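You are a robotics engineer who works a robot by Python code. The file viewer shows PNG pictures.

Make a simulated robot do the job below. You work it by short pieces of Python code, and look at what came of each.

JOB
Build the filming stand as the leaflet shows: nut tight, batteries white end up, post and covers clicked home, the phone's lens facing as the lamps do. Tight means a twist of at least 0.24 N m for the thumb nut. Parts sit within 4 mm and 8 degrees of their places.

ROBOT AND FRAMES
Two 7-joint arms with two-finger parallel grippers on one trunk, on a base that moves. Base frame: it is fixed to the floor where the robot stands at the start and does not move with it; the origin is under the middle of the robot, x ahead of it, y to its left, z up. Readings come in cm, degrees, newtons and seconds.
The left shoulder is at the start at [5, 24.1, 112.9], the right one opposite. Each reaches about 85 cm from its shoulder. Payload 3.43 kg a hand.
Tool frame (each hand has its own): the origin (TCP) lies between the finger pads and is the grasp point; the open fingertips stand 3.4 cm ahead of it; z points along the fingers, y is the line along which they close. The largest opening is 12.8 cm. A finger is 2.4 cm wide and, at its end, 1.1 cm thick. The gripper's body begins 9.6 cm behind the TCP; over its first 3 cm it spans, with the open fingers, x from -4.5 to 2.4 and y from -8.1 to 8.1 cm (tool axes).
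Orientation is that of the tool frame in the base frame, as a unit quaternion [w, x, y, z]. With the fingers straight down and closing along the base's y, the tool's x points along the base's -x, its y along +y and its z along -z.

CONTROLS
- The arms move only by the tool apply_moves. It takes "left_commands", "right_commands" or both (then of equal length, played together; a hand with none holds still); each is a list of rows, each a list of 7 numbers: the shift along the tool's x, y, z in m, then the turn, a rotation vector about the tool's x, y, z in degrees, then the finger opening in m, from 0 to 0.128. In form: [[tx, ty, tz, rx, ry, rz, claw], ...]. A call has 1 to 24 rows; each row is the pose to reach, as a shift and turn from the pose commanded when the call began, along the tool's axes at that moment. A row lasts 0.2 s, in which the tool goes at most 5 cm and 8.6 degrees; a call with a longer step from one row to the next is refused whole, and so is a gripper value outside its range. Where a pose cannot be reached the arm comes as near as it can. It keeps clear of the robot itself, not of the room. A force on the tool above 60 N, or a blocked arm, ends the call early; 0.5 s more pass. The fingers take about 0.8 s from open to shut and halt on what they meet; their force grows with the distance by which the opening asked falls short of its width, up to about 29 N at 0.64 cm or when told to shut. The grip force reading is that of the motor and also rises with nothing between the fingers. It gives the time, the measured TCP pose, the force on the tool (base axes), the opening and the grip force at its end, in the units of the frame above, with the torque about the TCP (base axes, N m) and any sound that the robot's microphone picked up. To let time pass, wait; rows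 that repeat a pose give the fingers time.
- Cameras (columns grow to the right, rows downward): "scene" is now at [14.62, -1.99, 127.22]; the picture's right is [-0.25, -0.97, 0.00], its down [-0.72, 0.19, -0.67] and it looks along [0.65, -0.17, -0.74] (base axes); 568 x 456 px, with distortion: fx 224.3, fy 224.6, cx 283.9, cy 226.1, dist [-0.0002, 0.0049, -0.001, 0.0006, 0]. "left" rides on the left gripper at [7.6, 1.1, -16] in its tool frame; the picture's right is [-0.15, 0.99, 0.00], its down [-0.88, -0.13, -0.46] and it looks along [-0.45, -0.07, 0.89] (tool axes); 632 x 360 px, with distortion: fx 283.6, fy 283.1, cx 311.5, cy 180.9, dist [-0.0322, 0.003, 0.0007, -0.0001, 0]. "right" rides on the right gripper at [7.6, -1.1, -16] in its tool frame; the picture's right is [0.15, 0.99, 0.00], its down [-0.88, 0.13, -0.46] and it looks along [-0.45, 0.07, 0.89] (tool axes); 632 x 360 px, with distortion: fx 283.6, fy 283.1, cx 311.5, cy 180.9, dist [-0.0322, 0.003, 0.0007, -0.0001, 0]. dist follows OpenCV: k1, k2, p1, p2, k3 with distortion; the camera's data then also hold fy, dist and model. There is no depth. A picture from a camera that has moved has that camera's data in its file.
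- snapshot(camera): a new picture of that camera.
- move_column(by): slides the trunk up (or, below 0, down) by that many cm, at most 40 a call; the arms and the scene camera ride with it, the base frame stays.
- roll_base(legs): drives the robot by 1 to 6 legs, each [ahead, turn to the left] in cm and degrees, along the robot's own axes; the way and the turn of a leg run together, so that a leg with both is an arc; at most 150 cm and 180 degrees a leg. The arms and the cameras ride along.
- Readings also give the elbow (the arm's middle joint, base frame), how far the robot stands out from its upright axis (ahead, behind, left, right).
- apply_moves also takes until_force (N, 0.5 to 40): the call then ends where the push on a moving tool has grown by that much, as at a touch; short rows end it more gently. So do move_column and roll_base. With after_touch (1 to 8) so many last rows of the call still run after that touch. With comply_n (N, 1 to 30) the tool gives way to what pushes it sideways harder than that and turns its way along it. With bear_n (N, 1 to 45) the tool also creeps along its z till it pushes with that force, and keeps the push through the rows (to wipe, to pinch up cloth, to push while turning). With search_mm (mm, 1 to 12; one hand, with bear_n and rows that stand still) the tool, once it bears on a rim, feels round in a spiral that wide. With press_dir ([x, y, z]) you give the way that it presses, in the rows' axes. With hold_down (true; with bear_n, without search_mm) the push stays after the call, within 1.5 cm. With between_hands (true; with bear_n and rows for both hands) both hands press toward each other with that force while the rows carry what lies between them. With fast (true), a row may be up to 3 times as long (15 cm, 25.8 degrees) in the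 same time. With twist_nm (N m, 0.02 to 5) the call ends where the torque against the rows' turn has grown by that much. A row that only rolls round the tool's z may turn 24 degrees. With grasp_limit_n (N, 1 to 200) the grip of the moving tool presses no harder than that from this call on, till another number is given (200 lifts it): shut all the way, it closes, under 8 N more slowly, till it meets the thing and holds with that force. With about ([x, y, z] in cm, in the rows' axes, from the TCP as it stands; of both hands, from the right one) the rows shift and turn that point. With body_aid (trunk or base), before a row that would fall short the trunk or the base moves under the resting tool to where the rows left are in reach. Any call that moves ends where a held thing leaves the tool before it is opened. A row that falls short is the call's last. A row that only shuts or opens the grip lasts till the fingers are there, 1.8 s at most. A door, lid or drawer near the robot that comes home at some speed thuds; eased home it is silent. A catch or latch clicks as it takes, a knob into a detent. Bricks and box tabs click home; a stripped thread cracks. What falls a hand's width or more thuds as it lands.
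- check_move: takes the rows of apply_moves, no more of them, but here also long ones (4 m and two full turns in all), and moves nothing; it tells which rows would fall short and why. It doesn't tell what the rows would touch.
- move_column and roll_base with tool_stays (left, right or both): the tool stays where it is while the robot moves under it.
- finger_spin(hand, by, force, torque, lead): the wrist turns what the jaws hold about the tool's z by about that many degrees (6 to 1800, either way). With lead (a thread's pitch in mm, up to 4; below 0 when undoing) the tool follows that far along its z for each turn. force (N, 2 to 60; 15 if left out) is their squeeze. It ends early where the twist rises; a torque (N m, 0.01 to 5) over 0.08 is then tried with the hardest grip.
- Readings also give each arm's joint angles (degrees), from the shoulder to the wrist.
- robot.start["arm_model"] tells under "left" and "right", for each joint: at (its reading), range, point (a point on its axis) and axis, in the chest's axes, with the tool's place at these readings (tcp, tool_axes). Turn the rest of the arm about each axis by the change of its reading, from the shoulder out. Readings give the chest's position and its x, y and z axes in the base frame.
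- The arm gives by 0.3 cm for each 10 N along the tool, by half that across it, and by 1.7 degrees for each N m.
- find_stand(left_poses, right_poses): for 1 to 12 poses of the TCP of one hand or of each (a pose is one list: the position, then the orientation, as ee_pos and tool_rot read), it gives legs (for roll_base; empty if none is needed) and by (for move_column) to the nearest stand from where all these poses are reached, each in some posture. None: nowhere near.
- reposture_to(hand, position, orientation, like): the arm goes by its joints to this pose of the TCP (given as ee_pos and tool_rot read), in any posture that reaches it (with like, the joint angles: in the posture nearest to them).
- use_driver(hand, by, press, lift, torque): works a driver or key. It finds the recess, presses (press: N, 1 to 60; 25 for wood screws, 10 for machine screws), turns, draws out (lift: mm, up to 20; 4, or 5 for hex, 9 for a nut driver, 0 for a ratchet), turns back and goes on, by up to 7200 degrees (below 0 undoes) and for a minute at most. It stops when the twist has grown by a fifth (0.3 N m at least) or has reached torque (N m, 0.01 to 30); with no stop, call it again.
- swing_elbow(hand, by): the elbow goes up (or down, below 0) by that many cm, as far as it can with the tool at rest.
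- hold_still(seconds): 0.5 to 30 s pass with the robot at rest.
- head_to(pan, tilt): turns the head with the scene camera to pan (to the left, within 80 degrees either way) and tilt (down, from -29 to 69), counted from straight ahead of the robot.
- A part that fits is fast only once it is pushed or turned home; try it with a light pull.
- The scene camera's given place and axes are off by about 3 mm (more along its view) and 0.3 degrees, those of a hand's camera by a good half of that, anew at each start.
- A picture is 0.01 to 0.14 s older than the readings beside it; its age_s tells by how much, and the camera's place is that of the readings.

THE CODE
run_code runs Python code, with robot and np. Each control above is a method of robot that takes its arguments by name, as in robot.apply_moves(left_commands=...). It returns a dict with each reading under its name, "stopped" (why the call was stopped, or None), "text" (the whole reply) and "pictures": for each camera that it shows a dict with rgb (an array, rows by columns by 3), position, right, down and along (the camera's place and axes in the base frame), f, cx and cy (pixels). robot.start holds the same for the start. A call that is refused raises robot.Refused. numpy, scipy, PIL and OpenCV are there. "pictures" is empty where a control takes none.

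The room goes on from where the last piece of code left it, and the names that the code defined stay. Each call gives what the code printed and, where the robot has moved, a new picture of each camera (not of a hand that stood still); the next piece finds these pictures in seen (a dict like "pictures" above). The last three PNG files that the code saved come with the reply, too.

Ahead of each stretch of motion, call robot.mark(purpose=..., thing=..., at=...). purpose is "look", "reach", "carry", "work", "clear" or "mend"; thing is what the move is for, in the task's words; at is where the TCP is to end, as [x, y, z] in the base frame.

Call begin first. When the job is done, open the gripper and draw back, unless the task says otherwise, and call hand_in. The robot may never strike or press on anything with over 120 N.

Request:
begin()

```text
The code runs in /workdir/runs/start0.
t: 0.0
left_ee_pos: [35.63, 10.66, 116.24]
left_tool_rot: [0.0, 0.0, 1.0, 0.0]
left_contact_force: [0.0, 0.1, 0.3]
left_moment: [0.01, 0.02, 0.0]
left_finger_gap: 12.78
left_finger_force: 0.0
left_joint angles: [116.8, 27.9, -71.3, 98.1, -59.2, 115.2, -98.6]
left_elbow: [29.91, 36.89, 126.24]
right_ee_pos: [26.68, -14.75, 117.38]
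right_tool_rot: [0.0, 0.0, 1.0, 0.0]
right_contact_force: [-0.3, 0.3, 0.0]
right_moment: [0.0, -0.02, 0.01]
right_finger_gap: 12.8
right_finger_force: 0.1
right_joint angles: [-14.3, 143.8, 62.3, 113.7, -29.0, 92.6, -116.8]
right_elbow: [12.17, -40.98, 138.01]
trunk travel left (down, up): [-30.0, 10.1]
robot x, y, heading: [-0.09, -0.06, 0.0]
stands out: [40.2, 28.0, 43.6, 47.9]
chest position: [-0.01, 0.04, 112.99]
chest axes: [[1.0, 0.0, 0.0], [0.0, 1.0, 0.0], [0.0, 0.0, 1.0]]
head pan, tilt: [-14.6, 48.1]
at 0 s; pictures: scene, right, left
```

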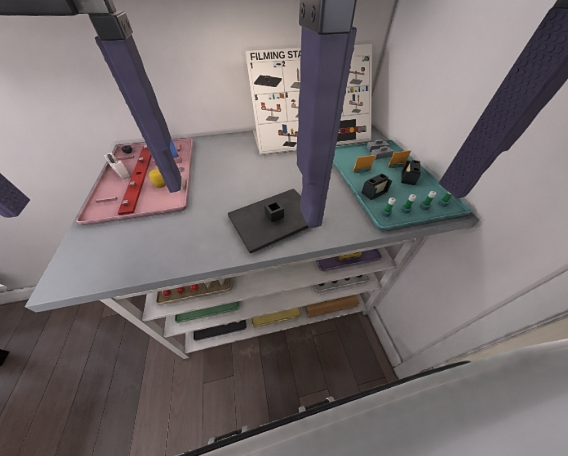

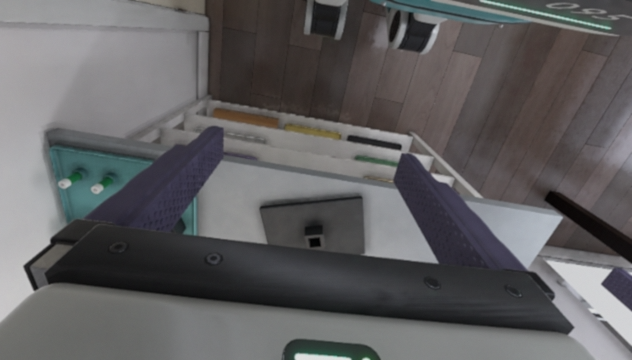

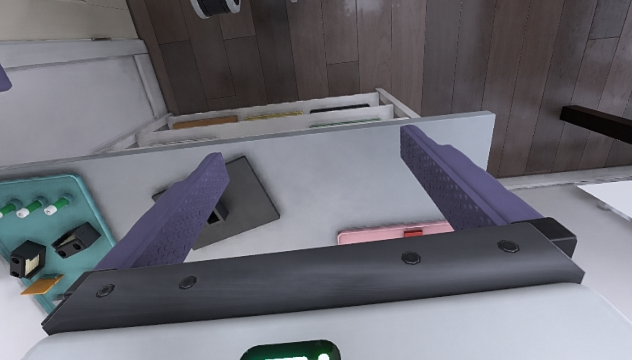

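```python
import numpy as np, cv2, os
from PIL import Image
print(robot.start.keys())
for k,v in robot.start['pictures'].items():
    print(k, {kk:(vv if kk!='rgb' else vv.shape) for kk,vv in v.items()})
print(robot.start['arm_model'])
def crop(p, box, s, name):
    im = Image.fromarray(p['rgb'] if isinstance(p,dict) else p).crop(box)
    im = im.resize((im.width*s, im.height*s), Image.BICUBIC); im.save(name)
p=robot.start['pictures']['scene']
crop(p,(230,30,400,170),6,'a.png')
crop(p,(60,120,220,240),6,'b.png')
crop(p,(320,120,490,240),6,'c.png')
print(os.getcwd())
```

```text
dict_keys(['stopped', 'text', 't', 'left_ee_pos', 'left_tool_rot', 'left_contact_force', 'left_moment', 'left_finger_gap', 'left_finger_force', 'left_joint angles', 'left_elbow', 'right_ee_pos', 'right_tool_rot', 'right_contact_force', 'right_moment', 'right_finger_gap', 'right_finger_force', 'right_joint angles', 'right_elbow', 'trunk travel left (down, up)', 'robot x, y, heading', 'stands out', 'chest position', 'chest axes', 'head pan, tilt', 'pictures', 'arm_model'])
scene {'position': array([ 14.62,  -1.99, 127.22]), 'right': array([-0.2522, -0.9677,  0.    ]), 'down': array([-0.72  ,  0.1877, -0.6681]), 'along': array([ 0.6465, -0.1685, -0.7441]), 'f': 224.3, 'cx': 283.9, 'cy': 226.1, 'fy': 224.6, 'dist': array([-0.0002,  0.0049, -0.001 ,  0.0006,  0.    ]), 'model': 'radial', 'age_s': 0.048, 'rgb': (456, 568, 3)}
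right {'position': array([ 19.04, -15.82, 133.33]), 'right': array([-1.464e-01,  9.892e-01,  7.000e-04]), 'down': array([0.8799, 0.1299, 0.4571]), 'along': array([ 0.4522,  0.0676, -0.8894]), 'f': 283.6, 'cx': 311.5, 'cy': 180.9, 'fy': 283.1, 'dist': array([-0.0322,  0.003 ,  0.0007, -0.0001,  0.    ]), 'model': 'radial', 'age_s': 0.026, 'rgb': (360, 632, 3)}
left {'position': array([ 28.04,  11.82, 132.21]), 'right': array([1.461e-01, 9.892e-01, 9.000e-04]), 'down': array([ 0.8809, -0.1305,  0.4549]), 'along': array([ 0.4502, -0.0656, -0.8905]), 'f': 283.6, 'cx': 311.5, 'cy': 180.9, 'fy': 283.1, 'dist': array([-0.0322,  0.003 ,  0.0007, -0.0001,  0.    ]), 'model': 'radial', 'age_s': 0.033, 'rgb': (360, 632, 3)}
{'left': {'at': [116.82, 27.86, -71.25, 98.07, -59.2, 115.16, -98.64], 'range': [[-66.0, 170.0], [-23.0, 147.0], [-147.0, 147.0], [2.0, 144.0], [-164.0, 164.0], [-115.0, 115.0], [-172.0, 172.0]], 'point': [[5.0, 17.67, 0.0], [5.0, 24.11, 0.0], [12.34, 28.46, 3.71], [29.96, 36.93, 13.34], [32.9, 29.03, 18.35], [35.69, 10.78, 27.04], [35.69, 10.78, 21.54]], 'axis': [[0.0, -1.0, 0.0], [-0.4512, 0.0, 0.8924], [-0.789, -0.4673, -0.3989], [0.5613, -0.2842, -0.7773], [-0.1367, 0.8945, -0.4257], [0.9885, 0.151, -0.0002], [0.0001, 0.0006, 1.0]], 'slides': [False, False, False, False, False, False, False], 'tcp': [35.69, 10.77, 3.44], 'tool_axes': [[-1.0, -0.0007, 0.0001], [-0.0007, 1.0, -0.0006], [-0.0001, -0.0006, -1.0]]}, 'right': {'at': [-14.28, 143.75, 62.31, 113.71, -29.02, 92.59, -116.81], 'range': [[-66.0, 170.0], [-23.0, 147.0], [-147.0, 147.0], [2.0, 144.0], [-164.0, 164.0], [-115.0, 115.0], [-172.0, 172.0]], 'point': [[5.0, -17.68, 0.0], [5.0, -24.12, 0.0], [6.85, -29.61, 7.27], [12.32, -41.02, 25.01], [17.48, -32.97, 27.2], [26.67, -14.78, 28.12], [26.67, -14.78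, 22.62]], 'axis': [[0.0, -1.0, 0.0], [-0.9691, 0.0, 0.2466], [0.1989, -0.5913, 0.7815], [-0.7903, 0.3748, 0.4847], [0.4506, 0.8916, 0.0453], [-0.8925, 0.451, 0.0001], [0.0, 0.0002, -1.0]], 'slides': [False, False, False, False, False, False, False], 'tcp': [26.67, -14.77, 4.52], 'tool_axes': [[-1.0, 0.0001, 0.0], [0.0001, 1.0, 0.0002], [0.0, 0.0002, -1.0]]}}
/workdir/runs/start0
at 0 s; pictures: a.png, b.png, c.png
```

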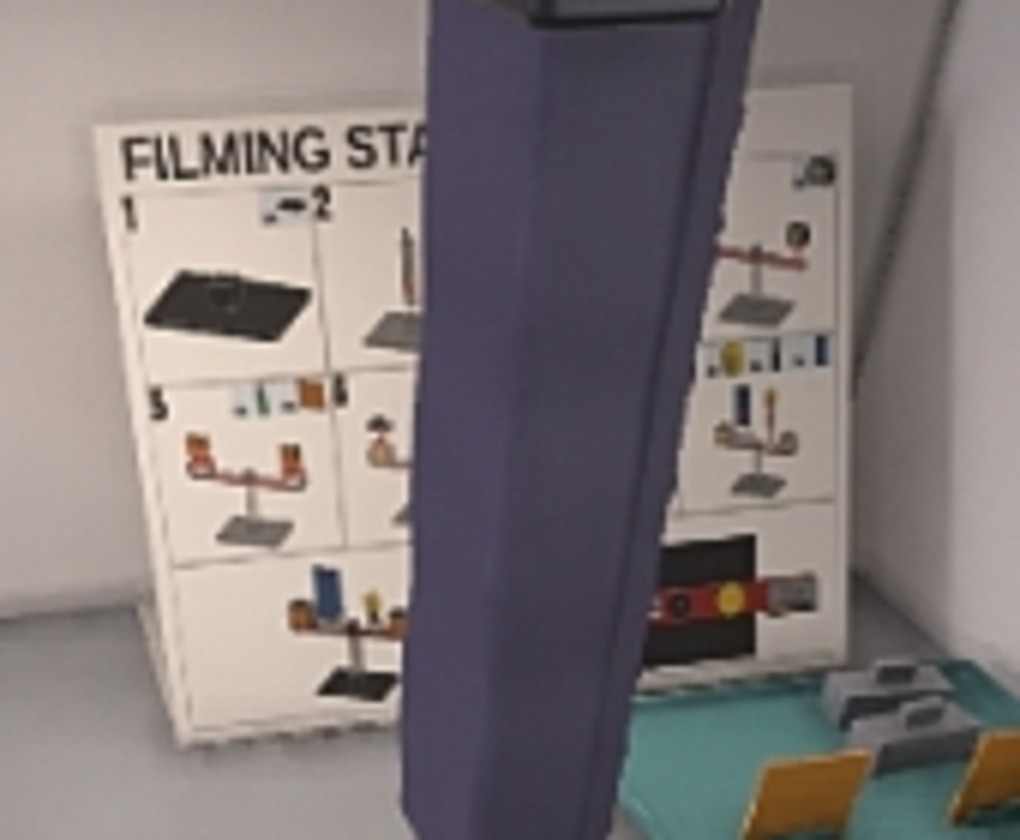

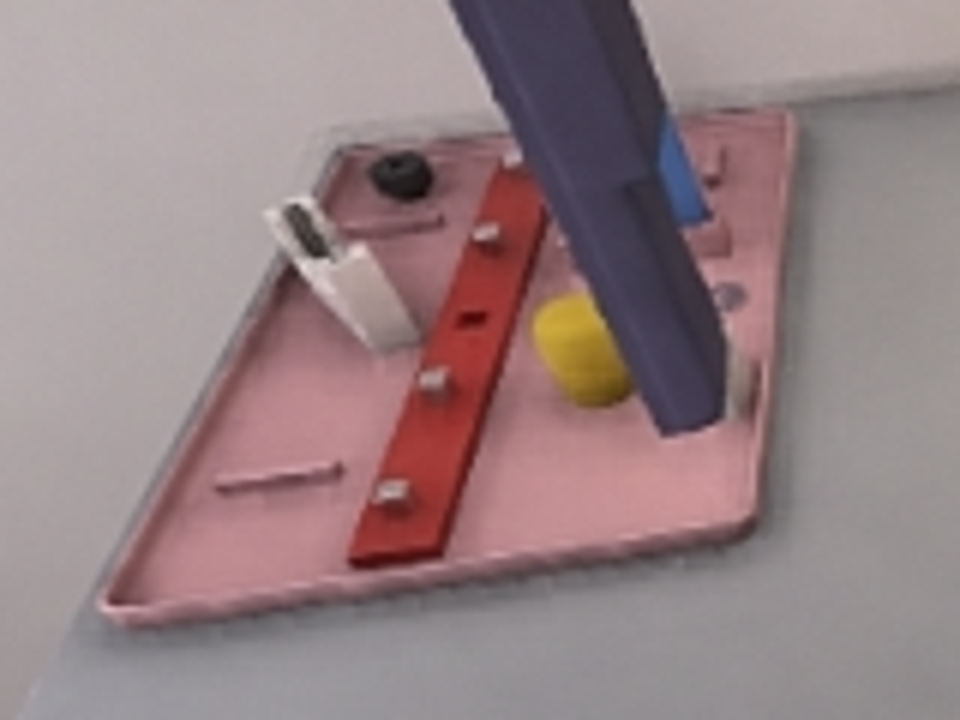

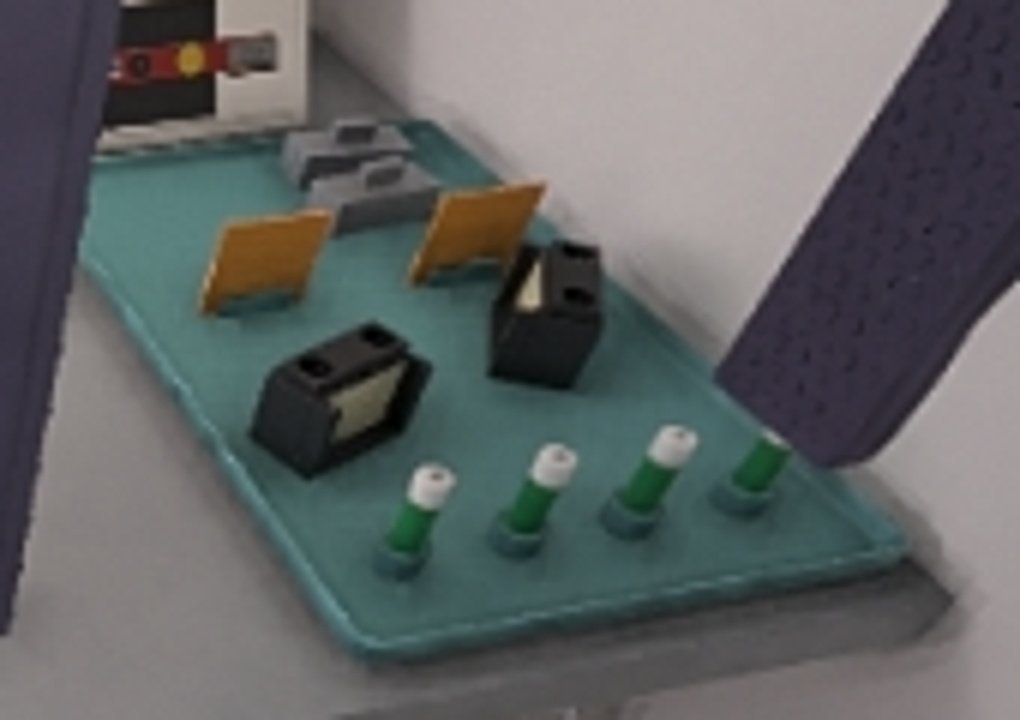

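```python
from scipy.spatial.transform import Rotation as Rot
def K(p): return np.array([[p['f'],0,p['cx']],[0,p.get('fy',p['f']),p['cy']],[0,0,1.]])
def camR(p): return np.array([p['right'],p['down'],p['along']],float).T
def ray(p,u,v):
    n=cv2.undistortPoints(np.array([[[u,v]]],float),K(p),np.array(p['dist'],float))[0,0]
    d=camR(p)@np.array([n[0],n[1],1.]); return np.array(p['position'],float), d/np.linalg.norm(d)
def onz(p,u,v,z):
    o,d=ray(p,u,v); return o+d*(z-o[2])/d[2]
def proj(p,X):
    X=np.atleast_2d(np.array(X,float)); Xc=(X-np.array(p['position']))@camR(p)
    uv,_=cv2.projectPoints(Xc.reshape(-1,1,3),np.zeros(3),np.zeros(3),K(p),np.array(p['dist'],float)); return uv.reshape(-1,2)
def tri(*obs):
    A=np.zeros((3,3));b=np.zeros(3);rs=[]
    for p,u,v in obs:
        o,d=ray(p,u,v);M=np.eye(3)-np.outer(d,d);A+=M;b+=M@o;rs.append((o,d))
    X=np.linalg.solve(A,b)
    return X,[round(float(np.linalg.norm(np.cross(X-o,d))),2) for o,d in rs]
np.set_printoptions(precision=2,suppress=True,linewidth=160)
P0=robot.start['pictures']
def cropg(p, box, s, name, step=10, gain=1.0, pts=None):
    from PIL import ImageDraw
    a=p['rgb'] if isinstance(p,dict) else p
    if gain!=1.0: a=(255*np.clip(a/255.,0,1)**(1/gain)).astype(np.uint8)
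    im = Image.fromarray(a).crop(box); im = im.resize((im.width*s, im.height*s), Image.BICUBIC)
    d=ImageDraw.Draw(im)
    if step:
        for u in range((box[0]//step+1)*step,box[2],step):
            x=(u-box[0]+.5)*s; d.line([(x,0),(x,8)],fill=(255,255,0)); d.text((x+2,8),str(u),fill=(255,255,0))
        for v in range((box[1]//step+1)*step,box[3],step):
            y=(v-box[1]+.5)*s; d.line([(0,y),(8,y)],fill=(255,255,0)); d.text((10,y-5),str(v),fill=(255,255,0))
    if pts is not None:
        for u,v in pts:
            x=(u-box[0]+.5)*s;y=(v-box[1]+.5)*s
            d.line([(x-4,y),(x+4,y)],fill=(0,255,255));d.line([(x,y-4),(x,y+4)],fill=(0,255,255))
    im.save(name)
cropg(P0['scene'],(220,180,330,260),9,'a.png',gain=1.5)
cropg(P0['right'],(250,185,380,265),8,'b.png',gain=1.5)
cropg(P0['left'],(0,150,300,310),4,'c.png',gain=1.3,step=20)
```

```text
at 0 s; pictures: a.png, b.png, c.png
```

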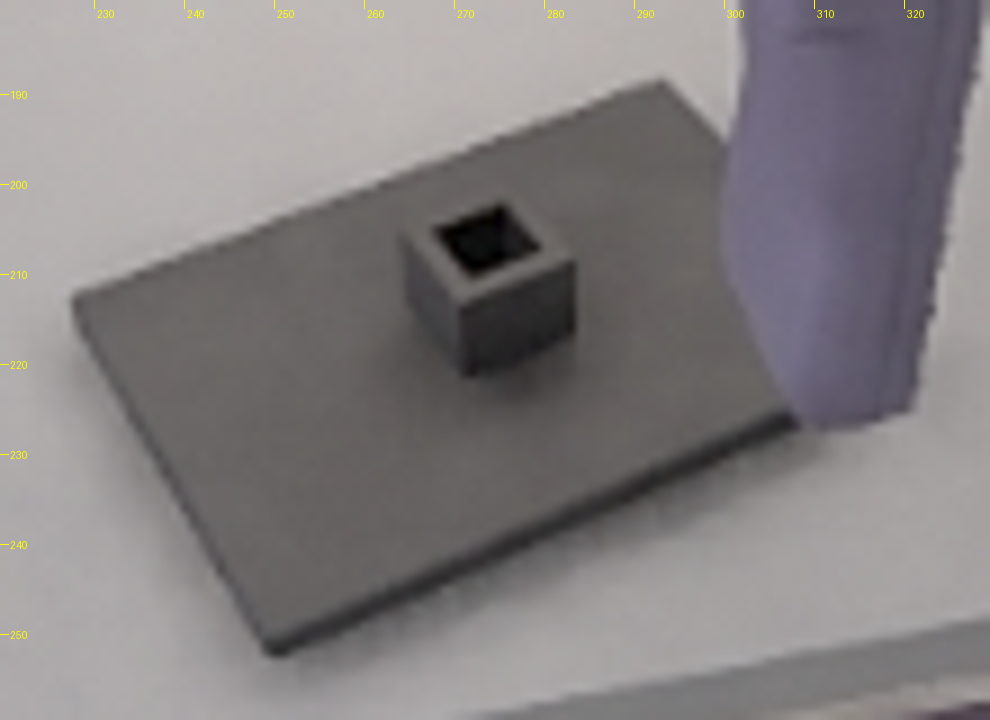

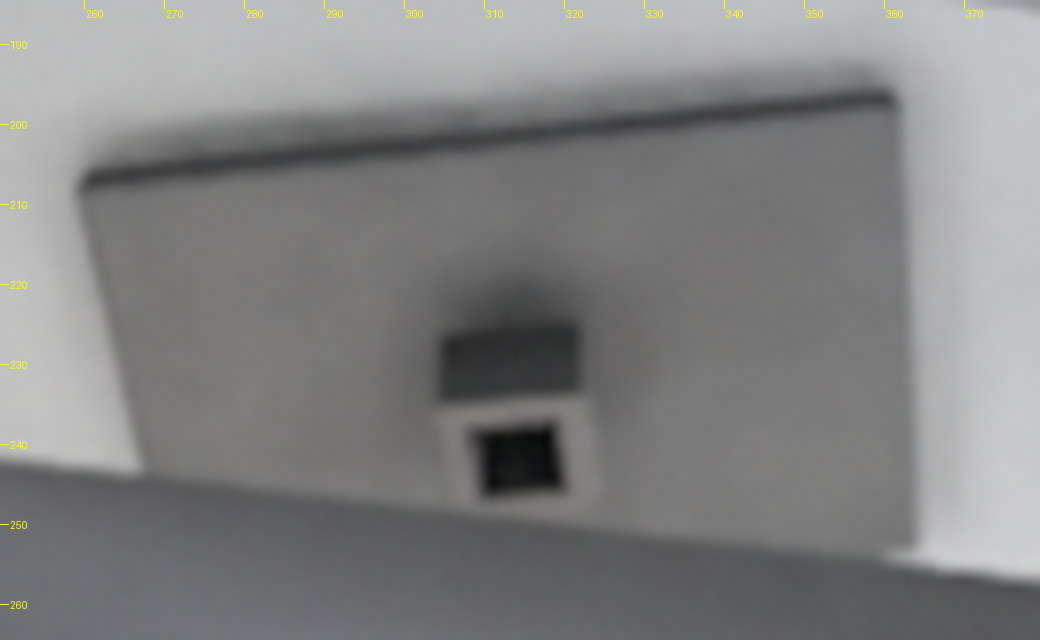

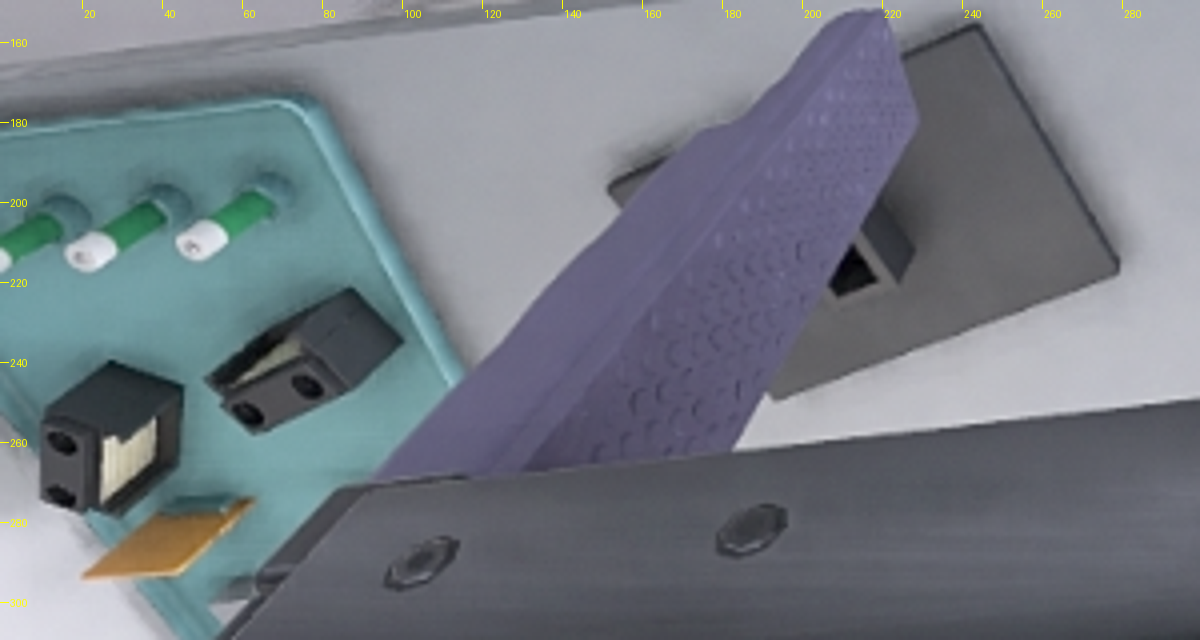

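```python
S,R_,L_=P0['scene'],P0['right'],P0['left']
print('near-left corner',tri((S,249.5,250.3),(R_,361.3,198),(L_,244,156.5)))
print('far-left corner',tri((S,227.5,212.3),(R_,364,253),(L_,279.3,215.5)))
print('far-right',tri((S,293,188.3),(L_,193,249)))
print('near-right',tri((R_,259.7,208.3),(L_,151.5,197.5)))
print('hole',tri((S,273.6,206.2),(R_,314,242),(L_,211.5,217)))
zt=73
for n,(u,v) in dict(tbl_nl=(26,307),tbl_nr=(478,220),tbl_far=(200,135),leaf_bl=(260,154),leaf_br=(372,140),pink_nl=(77,222),pink_nr=(186,208),pink_fr=(192,139),pink_fl=(117,144),teal_nl=(381,229),teal_nr=(471,211),teal_fr=(391,140)).items():
    print(n,onz(S,u,v,zt))
```

```text
near-left corner (array([44.7 , -2.23, 86.89]), [0.26, 0.23, 0.16])
far-left corner (array([57.58,  1.36, 87.13]), [0.26, 0.33, 0.27])
far-right (array([ 61.96, -17.05,  87.96]), [0.22, 0.22])
near-right (array([ 49.82, -21.32,  87.24]), [0.02, 0.02])
hole (array([54.02, -9.96, 89.98]), [0.32, 0.2, 0.17])
tbl_nl [51.88 53.33 73.  ]
tbl_nr [ 48.06 -77.17  73.  ]
tbl_far [132.84  11.45  73.  ]
leaf_bl [107.16 -14.84  73.  ]
leaf_br [105.95 -70.75  73.  ]
pink_nl [80.59 51.26 73.  ]
pink_nr [78.59 16.78 73.  ]
pink_fr [129.51  15.35  73.  ]
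pink_fl [133.28  50.21  73.  ]
teal_nl [ 52.65 -44.09  73.  ]
teal_nr [ 52.17 -78.31  73.  ]
teal_fr [103.55 -79.78  73.  ]
at 0 s; pictures: none, as the robot has not moved
```

```python
zt=86.4
for n,(u,v) in dict(tbl_nl=(26,307),tbl_nr=(478,220),tbl_far=(200,135),leaf_bl=(260,154),leaf_br=(372,140),pink_nl=(77,222),pink_nr=(186,208),pink_fr=(192,139),pink_fl=(117,144),teal_nl=(381,229),teal_nr=(471,211),teal_fr=(391,140),post=(125,177),bar_n=(126,214),bar_f=(148,148),nut=(127,151),mic=(160,185),bat1=(387,215),bat4=(444,205),lampA=(376,192),lampB=(411,180),gelA=(363,171),gelB=(397,166),cov1=(378,158)).items():
    print(n,onz(S,u,v,zt))
cropg(S,(0,0,568,456),2,'a.png',gain=1.3,step=20)
```

```text
tbl_nl [42.67 39.66 86.4 ]
tbl_nr [ 39.8  -58.59  86.4 ]
tbl_far [103.62   8.13  86.4 ]
leaf_bl [ 84.29 -11.67  86.4 ]
leaf_br [ 83.38 -53.75  86.4 ]
pink_nl [64.29 38.1  86.4 ]
pink_nr [62.78 12.14 86.4 ]
pink_fr [101.12  11.06  86.4 ]
pink_fl [103.95  37.31  86.4 ]
teal_nl [ 43.25 -33.69  86.4 ]
teal_nr [ 42.89 -59.45  86.4 ]
teal_fr [ 81.57 -60.56  86.4 ]
post [81.59 30.46 86.4 ]
bar_n [64.31 26.98 86.4 ]
bar_f [98.19 26.09 86.4 ]
nut [97.81 32.86 86.4 ]
mic [74.81 19.79 86.4 ]
bat1 [ 47.11 -37.69  86.4 ]
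bat4 [ 46.6  -54.37  86.4 ]
lampA [ 56.03 -39.69  86.4 ]
lampB [ 58.38 -52.67  86.4 ]
gelA [ 66.23 -41.04  86.4 ]
gelB [ 65.96 -52.89  86.4 ]
cov1 [ 71.76 -49.48  86.4 ]
at 0 s; pictures: a.png
```

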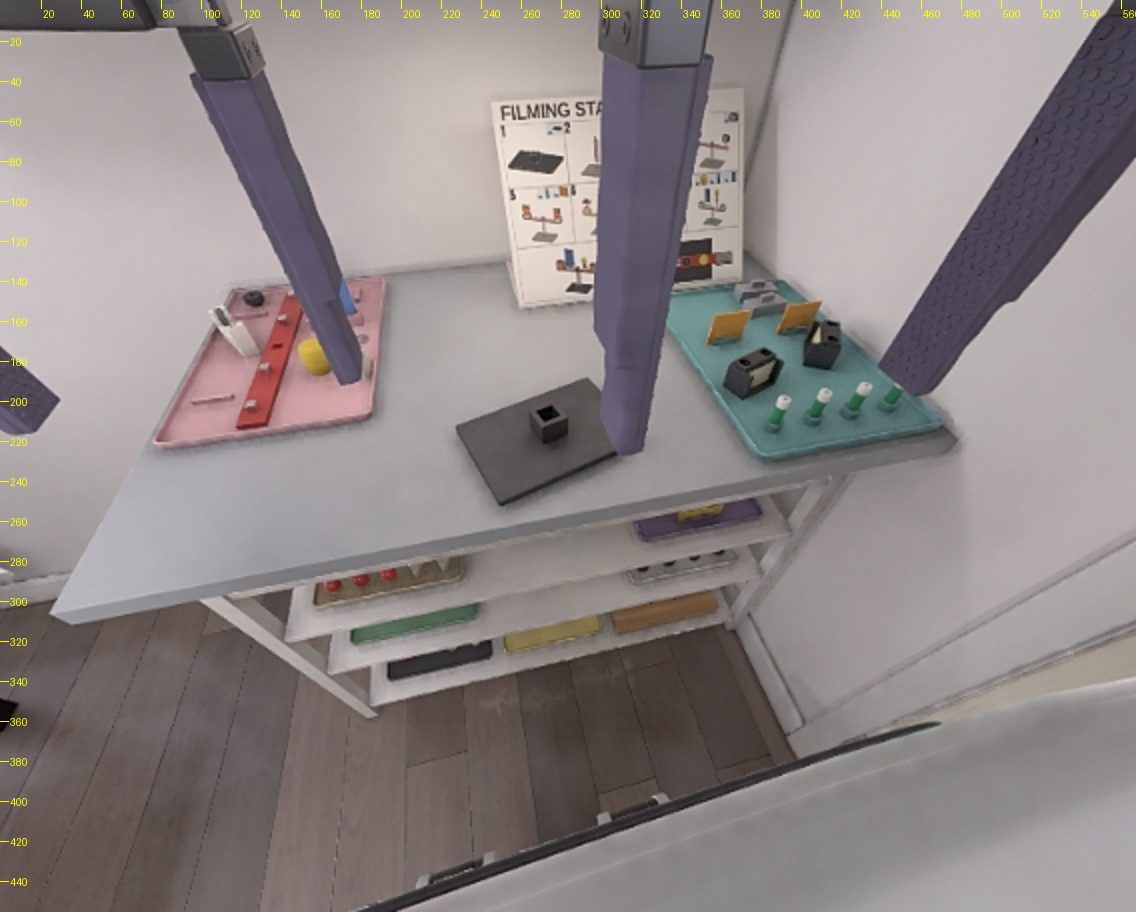

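```python
for n,(u,v) in dict(wall1=(367,314),wall2=(394,370),leg_l=(186,358),leg_r=(365,313),backwall=(10,301),blackleg=(3,358)).items():
    print(n,onz(S,u,v,0))
def ony(p,u,v,y):
    o,d=ray(p,u,v); return o+d*(y-o[1])/d[1]
def onx(p,u,v,x):
    o,d=ray(p,u,v); return o+d*(x-o[0])/d[0]
print('leaf TL',ony(S,246,51,-11.7),'TR',ony(S,372,44,-53.7))
print('right cam floor', [onz(R_,u,v,0) for u,v in [(208,95),(208,35),(325,37),(413,52),(420,135)]])

ST={k:v for k,v in robot.start.items()}
LOG=[]
def upd(r,show=True):
    for k,v in r.items():
        if k not in('pictures',): ST[k]=v
    LOG.append(r)
    return r
def q2R(q): return Rot.from_quat([q[1],q[2],q[3],q[0]])
def R2q(R):
    q=R.as_quat(); return [float(q[3]),float(q[0]),float(q[1]),float(q[2])]
def pose(h): return np.array(ST[h+'_ee_pos'],float), q2R(ST[h+'_tool_rot'])
DOWN=q2R([0,0,1,0])
def ori(yaw=0,pitch=0,roll=0):
    # fingers down; pitch>0 swings fingers to +x (before yaw); yaw about base z
    return Rot.from_euler('z',yaw,degrees=True)*Rot.from_euler('y',-pitch,degrees=True)*Rot.from_euler('x',roll,degrees=True)*DOWN
print(ori(0,55).as_matrix())
def row_for(h,p,R,g,ref=None):
    p0,R0=ref if ref is not None else pose(h)
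    t=R0.inv().apply(np.array(p,float)-p0)/100; rv=(R0.inv()*R).as_rotvec(degrees=True)
    return [float(x) for x in (*t,*rv,g/100)]
r=robot.check_move(right_commands=[row_for('right',[72,-30,113],ori(0,55),12.8)])
print(r)
```

```text
wall1 [ 48.91 -59.33   0.  ]
wall2 [ 21.32 -58.68   0.  ]
leg_l [51.92 38.82  0.  ]
leg_r [ 49.71 -58.52   0.  ]
backwall [108.52 138.3    0.  ]
blackleg [ 75.29 125.73   0.  ]
leaf TL [ 94.94 -11.7  112.72] TR [ 98.27 -53.7  111.97]
right cam floor [array([ 49.72, -59.32,   0.  ]), array([ 24.53, -59.08,   0.  ]), array([ 18.29, -10.07,   0.  ]), array([18.28, 28.54,  0.  ]), array([53.94, 43.27,  0.  ])]
[[-0.57  0.    0.82]
 [ 0.    1.    0.  ]
 [-0.82  0.   -0.57]]
{'stopped': None, 'text': 'every row is in reach', 'every row is in reach': '', 'pictures': {}}
at 0 s; pictures: scene
```

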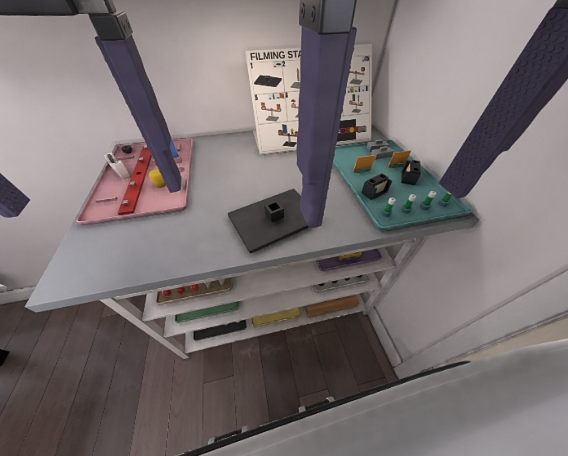

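```python
cropg(R_,(280,0,632,80),3,'a.png',gain=1.5,step=20)
for uv in [(400,10),(450,17),(500,22),(560,26),(620,32)]:
    print(uv,onz(R_,*uv,86),onz(R_,*uv,110),onz(R_,*uv,30))
print('wheel',tri((R_,325,36),(L_,218,16)))
for uv in [(250,440),(300,415),(400,372),(470,361),(560,341)]:
    print('scene body',uv,onz(S,*uv,115),onz(S,*uv,105))
AM=robot.start['arm_model']
def fk(h,q):
    m=AM[h]; R=np.eye(3); t=np.zeros(3); pts=[]
    for i in range(7):
        pt=np.array(m['point'][i]); ax=np.array(m['axis'][i]); ax=ax/np.linalg.norm(ax)
        pts.append(R@pt+t)
        Ri=Rot.from_rotvec(ax*np.radians(q[i]-m['at'][i])).as_matrix()
        t=t+R@(pt-Ri@pt); R=R@Ri
    return R@np.array(m['tcp'])+t, R@np.array(m['tool_axes']).T, np.array(pts)
print(fk('right',ST['right_joint angles']))
```

```text
(400, 10) [13.61 -3.62 86.  ] [ 16.37  -9.81 110.  ] [ 7.19 10.82 30.  ]
(450, 17) [13.31  3.92 86.  ] [ 16.21  -6.09 110.  ] [ 6.52 27.28 30.  ]
(500, 22) [12.7  11.58 86.  ] [ 15.91  -2.32 110.  ] [ 5.19 43.99 30.  ]
(560, 26) [11.63 20.92 86.  ] [ 15.39   2.29 110.  ] [ 2.87 64.4  30.  ]
(620, 32) [10.74 30.76 86.  ] [ 14.95   7.14 110.  ] [ 0.91 85.87 30.  ]
wheel (array([ 18.65, -12.15,  44.79]), [0.37, 0.37])
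scene body (250, 440) [ 14.62  -0.6  115.  ] [ 14.61   0.53 105.  ]
scene body (300, 415) [ 14.83  -2.73 115.  ] [ 15.01  -3.34 105.  ]
scene body (400, 372) [ 15.13  -7.66 115.  ] [ 15.54 -12.3  105.  ]
scene body (470, 361) [ 14.7  -11.12 115.  ] [ 14.76 -18.59 105.  ]
scene body (560, 341) [ 14.36 -16.07 115.  ] [ 14.14 -27.59 105.  ]
(array([ 26.67, -14.76,   4.51]), array([[-1.,  0., -0.],
       [ 0.,  1., -0.],
       [ 0., -0., -1.]]), array([[  5.  , -17.68,   0.  ],
       [  5.  , -24.12,   0.  ],
       [  6.85, -29.6 ,   7.27],
       [ 12.33, -41.  ,  25.02],
       [ 17.49, -32.95,  27.2 ],
       [ 26.68, -14.76,  28.11],
       [ 26.68, -14.76,  22.61]]))
at 0 s; pictures: a.png
```

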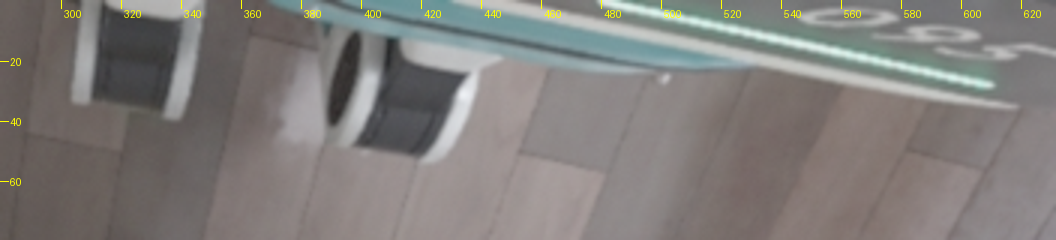

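```python
from scipy.spatial.transform import Slerp
from scipy.interpolate import PchipInterpolator
def brief(r,hs=('left','right')):
    s='t %.1f stopped=%s'%(r.get('t',-1),r.get('stopped'))
    for h in hs:
        if h+'_ee_pos' in r:
            R=q2R(r[h+'_tool_rot']); e=(R*DOWN.inv()).as_euler('ZYX',degrees=True)
            s+='\n %s p=%s ypr=%s F=%s M=%s gap=%s gf=%s elbow=%s q=%s'%(h,r[h+'_ee_pos'],np.round([e[0],-e[1],e[2]],1),r[h+'_contact_force'],r[h+'_moment'],r[h+'_finger_gap'],r[h+'_finger_force'],r.get(h+'_elbow'),r.get(h+'_joint angles'))
    known=set(robot.start.keys())
    for k,v in r.items():
        if k not in known: s+='\n  [%s]: %s'%(k,v)
    print(s)
def sample_path(start,wps,lin=4.0,ang=7.0,n=None,ease=True):
    # start/wps: (p,R,gap). rounded polyline, timed by the slower of shift and turn
    P=[np.array(start[0],float)]+[np.array(w[0],float) for w in wps]; Rs=[start[1]]+[w[1] for w in wps]; G=[start[2]]+[w[2] for w in wps]
    T=[0]
    for i in range(1,len(P)):
        T.append(T[-1]+max(np.linalg.norm(P[i]-P[i-1])/lin,np.degrees((Rs[i-1].inv()*Rs[i]).magnitude())/ang,0.3))
    T=np.array(T); fp=PchipInterpolator(T,np.array(P)) if len(P)>2 else (lambda t:P[0]+(P[1]-P[0])*t/T[-1])
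    sl=Slerp(T,Rot.concatenate(Rs))
    m=n or max(1,int(np.ceil(T[-1]*(1.2 if ease else 1))))
    while True:
        u=np.arange(0,m+1)/m
        if ease: u=0.6*u+0.4*(3*u**2-2*u**3)
        ts=np.clip(u*T[-1],0,T[-1])
        out=[(fp(t),sl(t),float(np.interp(t,T,G))) for t in ts]
        ok=all(np.linalg.norm(out[i][0]-out[i-1][0])<4.8 and np.degrees((out[i-1][1].inv()*out[i][1]).magnitude())<8.3 for i in range(1,len(out)))
        if ok: return out[1:]
        m+=1
GAP={'left':12.8,'right':12.8}
CMD={h:pose(h) for h in GAP}
def go(left=None,right=None,lin=4.0,ang=7.0,check=True,quiet=False,ease=True,hold=0,**kw):
    W={h:w for h,w in (('left',left),('right',right)) if w is not None}
    for h in W:
        if isinstance(W[h],tuple): W[h]=[W[h]]
    st={h:(*CMD[h],GAP[h]) for h in W}
    paths={h:sample_path(st[h],W[h],lin,ang,ease=ease) for h in W}
    while len({len(p) for p in paths.values()})>1:
        n=max(len(p) for p in paths.values()); paths={h:sample_path(st[h],W[h],lin,ang,n=n,ease=ease) for h in W}
    for h in paths: paths[h]=paths[h]+[paths[h][-1]]*hold
    n=len(next(iter(paths.values())))
    if check:
        idx=sorted(set(np.round(np.linspace(0,n-1,min(n,20))).astype(int)))
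        c=robot.check_move(**{h+'_commands':[row_for(h,*paths[h][i],ref=CMD[h]) for i in idx] for h in paths})
        if 'every row is in reach' not in c['text']:
            print('CHECK:',c['text']); raise RuntimeError('not in reach')
    k=int(np.ceil(n/24)); bounds=np.round(np.linspace(0,n,k+1)).astype(int)
    for a,b in zip(bounds[:-1],bounds[1:]):
        r=upd(robot.apply_moves(**{h+'_commands':[row_for(h,*x,ref=CMD[h]) for x in paths[h][a:b]] for h in paths},**kw))
        for h in paths:
            GAP[h]=paths[h][b-1][2]
            CMD[h]=paths[h][b-1][:2] if not (r['stopped'] or kw.get('bear_n') or kw.get('comply_n')) else pose(h)
        if r['stopped']: break
    if not quiet or r['stopped']: brief(r,tuple(W))
    return r
robot.mark(purpose='look',thing='leaflet',at=[76,-31,109])
r=go(right=([76,-31,109],ori(0,52),12.8), left=([56,24,110],ori(0,24),12.8))
```

```text
t 3.9 stopped=None
 left p=[56.13, 24.19, 110.12] ypr=[-0.1 24.1 -0.2] F=[-0.1, -0.1, -1.0] M=[0.0, 0.0, 0.04] gap=12.78 gf=0.0 elbow=[25.98, 44.56, 123.18] q=[116.0, 44.9, -92.4, 91.3, -88.5, 88.8, -133.5]
 right p=[75.92, -30.87, 108.88] ypr=[ 0.1 52.2 -0.4] F=[-1.2, -0.3, -0.5] M=[-0.03, 0.05, -0.02] gap=12.8 gf=0.1 elbow=[28.69, -39.68, 125.52] q=[-59.1, 147.1, 50.7, 64.1, -85.4, 37.0, -144.3]
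  [left joints allow a turn about the tool's z of]: [30.0, -300.0]
  [right joints allow a turn about the tool's z of]: [310.0, -20.0]
at 4 s; pictures: scene, right, left
```

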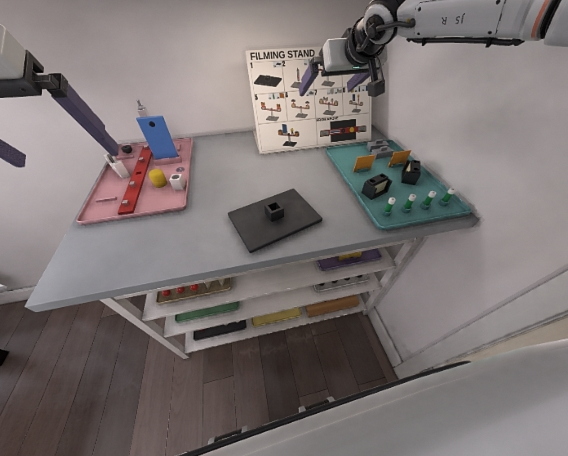

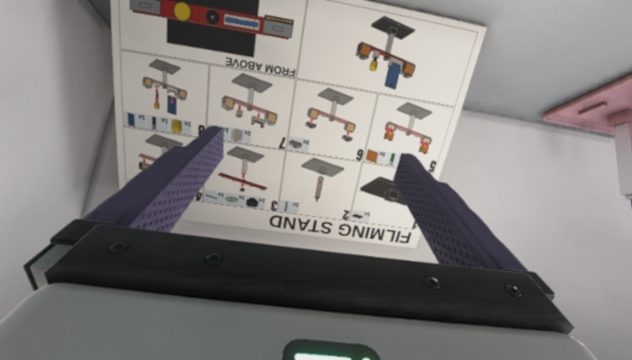

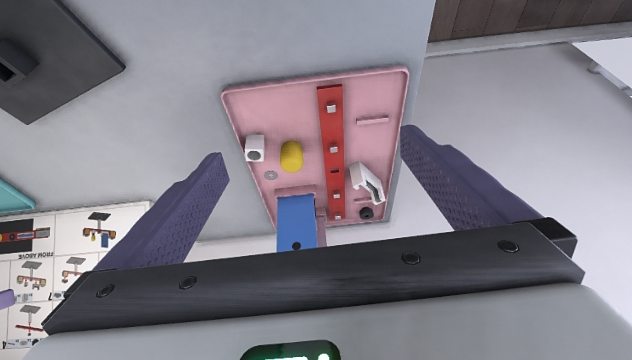

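```python
def snap(cam,n=4):
    ps=[]
    for i in range(n):
        r=robot.snapshot(camera=cam); ps.append(r['pictures'][cam])
    p=dict(ps[-1]); p['rgb']=np.mean([q['rgb'].astype(float) for q in ps],0).round().astype(np.uint8); return p
R1=snap('right',6); L1=snap('left'); S1=snap('scene')
def undist(p,uv):
    return cv2.undistortPoints(np.array(uv,float).reshape(-1,1,2),K(p),np.array(p['dist'],float)).reshape(-1,2)
def plane_view(p,O,ex,ey,w,h,s,name=None,gain=1.0,interp=cv2.INTER_CUBIC):
    xs,ys=np.meshgrid(np.arange(int(w*s))/s,np.arange(int(h*s))/s)
    X=np.array(O)+xs[...,None]*np.array(ex)+ys[...,None]*np.array(ey)
    Xc=(X-np.array(p['position']))@camR(p); x=Xc[...,0]/Xc[...,2]; y=Xc[...,1]/Xc[...,2]
    k1,k2,p1,p2,k3=p['dist']; r2=x*x+y*y; f=1+k1*r2+k2*r2*r2+k3*r2**3
    u=p['f']*(x*f+2*p1*x*y+p2*(r2+2*x*x))+p['cx']; v=p['fy']*(y*f+p1*(r2+2*y*y)+2*p2*x*y)+p['cy']
    a=cv2.remap(p['rgb'],u.astype(np.float32),v.astype(np.float32),interp)
    if gain!=1.0: a=(255*(a/255.)**(1/gain)).astype(np.uint8)
    if name: Image.fromarray(a).save(name)
    return a
TL=tri((S1,246,51),(R1,416,248)); BL=tri((S1,260,154),(R1,487,26)); print(TL,BL)
O=TL[0]; ey=(BL[0]-TL[0]); print(np.linalg.norm(ey)); ey/=np.linalg.norm(ey)
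LEAF=(O,np.array([0,-1,0.]),ey)
a=plane_view(R1,O,[0,-1,0],ey,44,31,32,'a.png',gain=1.2)
cropg(L1,(210,60,420,260),5,'b.png',gain=1.1)
cropg(S1,(70,90,200,230),7,'c.png',gain=1.2)
```

```text
(array([100.22, -12.48, 112.15]), [0.48, 0.48]) (array([ 85.73, -11.77,  85.73]), [0.23, 0.23])
30.137587316623495
at 4 s; pictures: a.png, b.png, c.png
```

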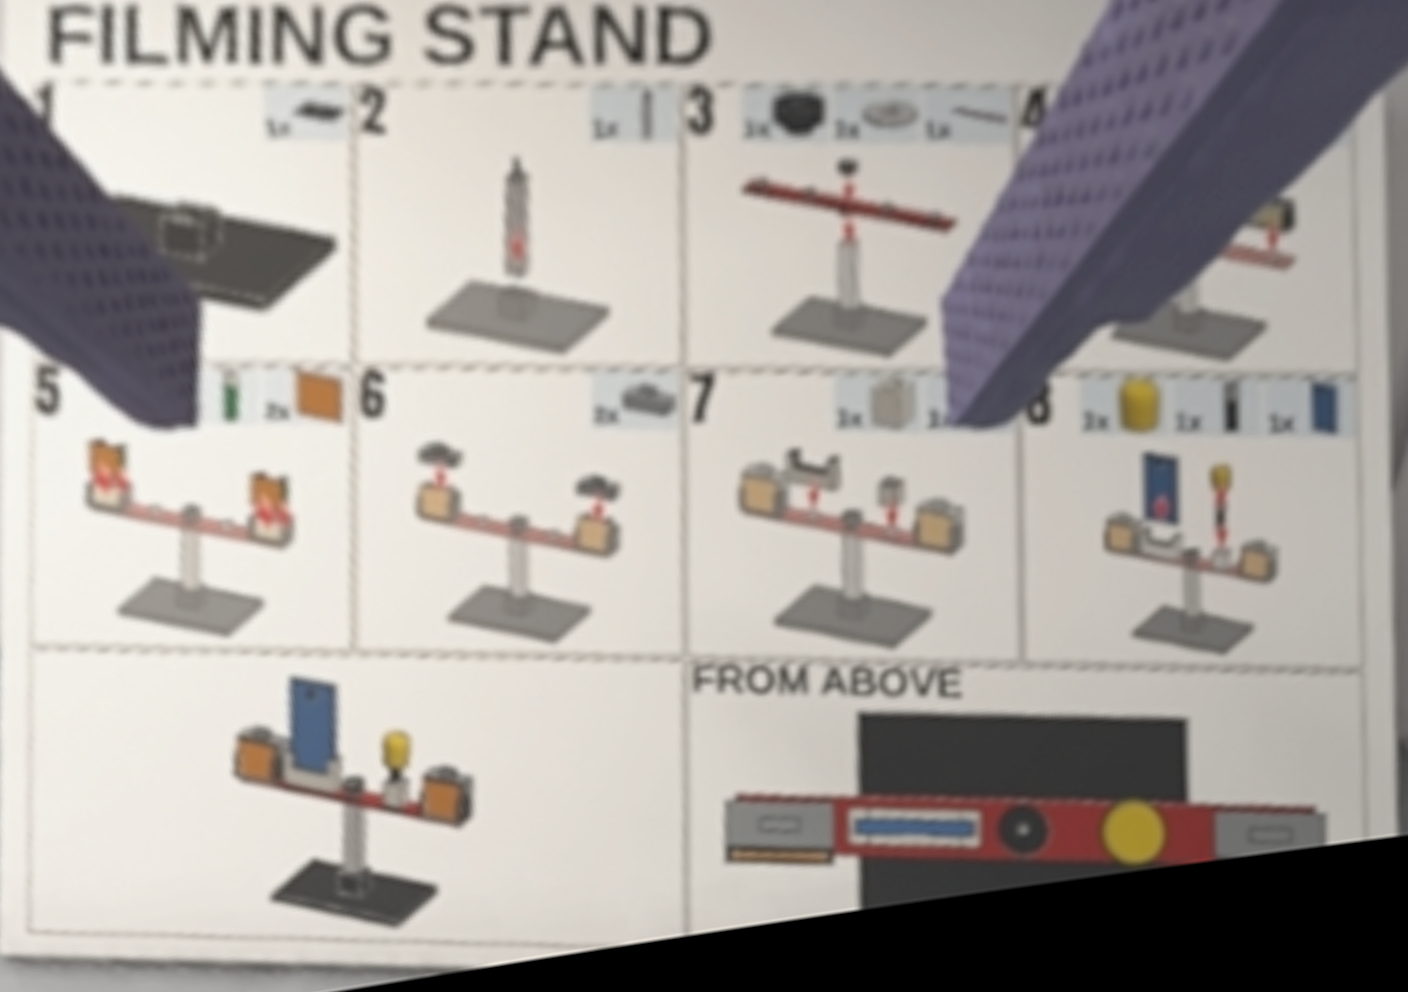

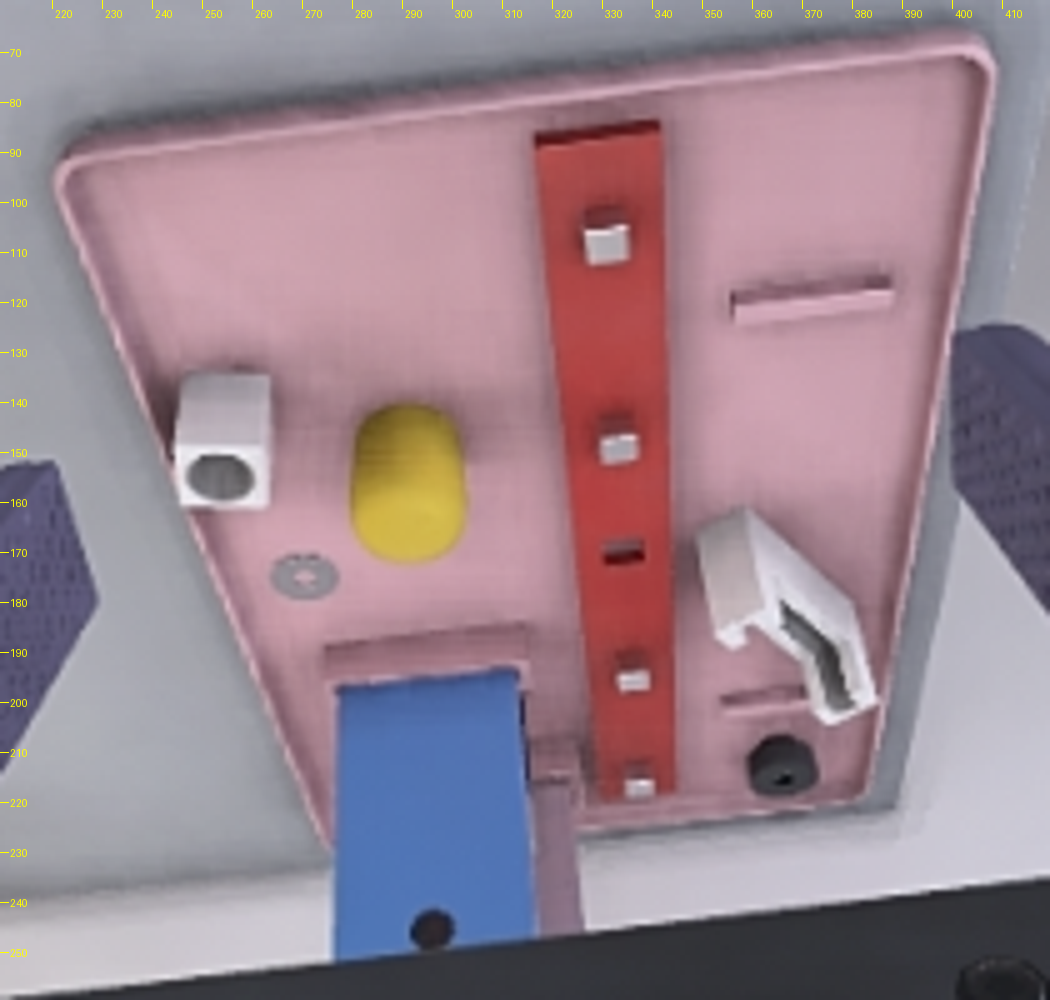

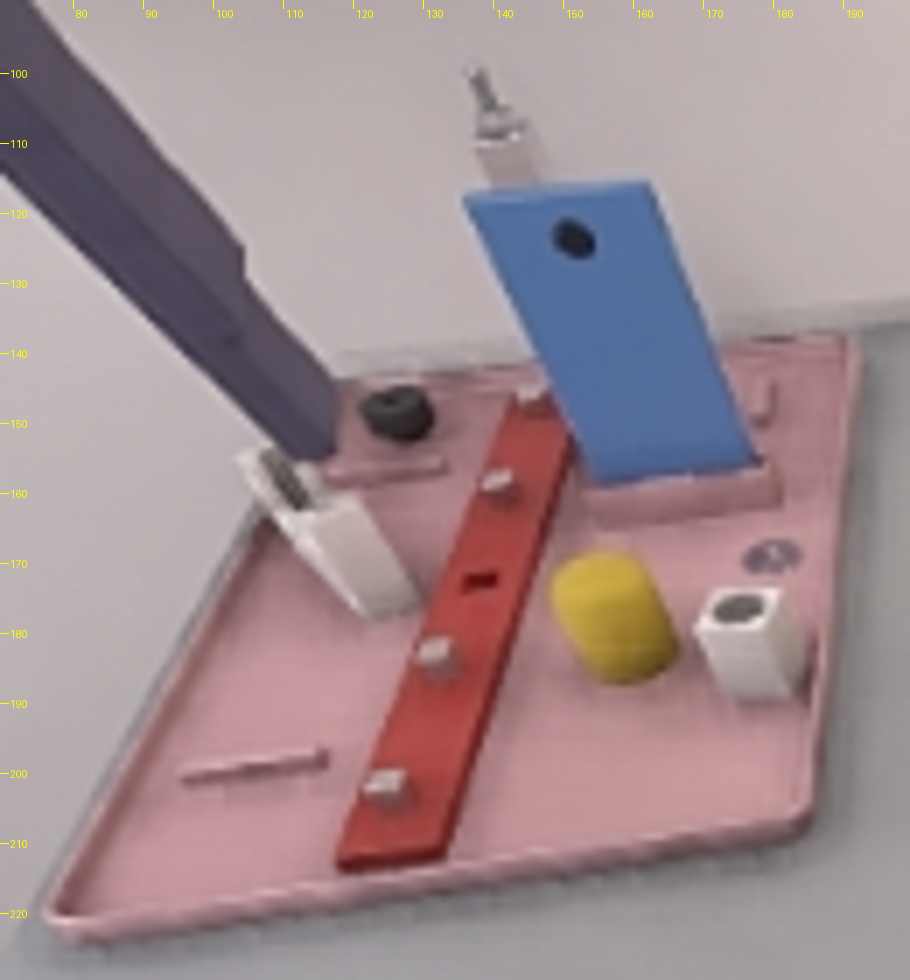

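```python
def sc(box,s,x,y): return (box[0]+x/s-.5, box[1]+y/s-.5)
bL=(210,60);bS=(70,90)
pairs=dict(peg1=((385,783),(607,245)),peg2=((435,650),(618,449)),hole=((480,580),(622,552)),peg3=((497,482),(633,679)),peg4=((530,395),(640,785)),
 washer=((772,556),(304,577)),clip=((738,608),(220,476)),nut=((395,402),(784,775)),lens=((573,238),(432,929)),bar_nl=((337,858),(660,135)),bar_nr=((440,850),(537,147)),foam=((600,580),(410,525)),crad_far=((238,453),(875,704)))
for n,(a,b) in pairs.items():
    print(n,tri((S1,*sc(bS,7,*a)),(L1,*sc(bL,5,*b))))
print('post socket',onz(L1,*sc(bL,5,556,778),89), onz(L1,*sc(bL,5,556,745),86.6))
for x in (88,90,92,94): print(onx(S1,*sc(bS,7,473,68),x),onx(S1,*sc(bS,7,500,135),x))
plane_view(S1,O,[0,-1,0],ey,44,31,24,'a.png',gain=1.2)
cropg(R1,(110,0,330,200),5,'b.png',gain=1.1)
cropg(R1,(280,0,490,240),5,'c.png',gain=1.1)
for n in 'bc': Image.open(n+'.png').rotate(180).save(n+'.png')
```

```text
peg1 (array([67.41, 26.78, 88.32]), [0.34, 0.34])
peg2 (array([75.4 , 26.44, 88.45]), [0.31, 0.31])
hole (array([81.64, 26.18, 87.51]), [0.26, 0.26])
peg3 (array([88.09, 26.04, 88.5 ]), [0.31, 0.31])
peg4 (array([96.17, 25.79, 88.44]), [0.28, 0.28])
washer (array([81.65, 14.38, 86.73]), [0.24, 0.24])
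clip (array([72.64, 14.12, 90.12]), [0.23, 0.23])
nut (array([97.21, 32.12, 88.28]), [0.2, 0.2])
lens (array([86.02, 18.1 , 99.38]), [0.18, 0.18])
bar_nl (array([65.04, 28.55, 87.05]), [0.28, 0.28])
bar_nr (array([64.96, 25.19, 86.78]), [0.33, 0.33])
foam (array([75.65, 19.49, 90.38]), [0.27, 0.27])
crad_far (array([87.27, 34.77, 91.63]), [0.28, 0.28])
post socket [94.39 22.18 89.  ] [95.5  22.24 86.6 ]
[ 88.    19.59 104.92] [ 88.    19.71 102.52]
[ 90.    20.18 104.32] [ 90.    20.3  101.85]
[ 92.    20.77 103.71] [ 92.    20.89 101.18]
[ 94.    21.36 103.1 ] [ 94.    21.48 100.51]
at 4 s; pictures: a.png, b.png, c.png
```

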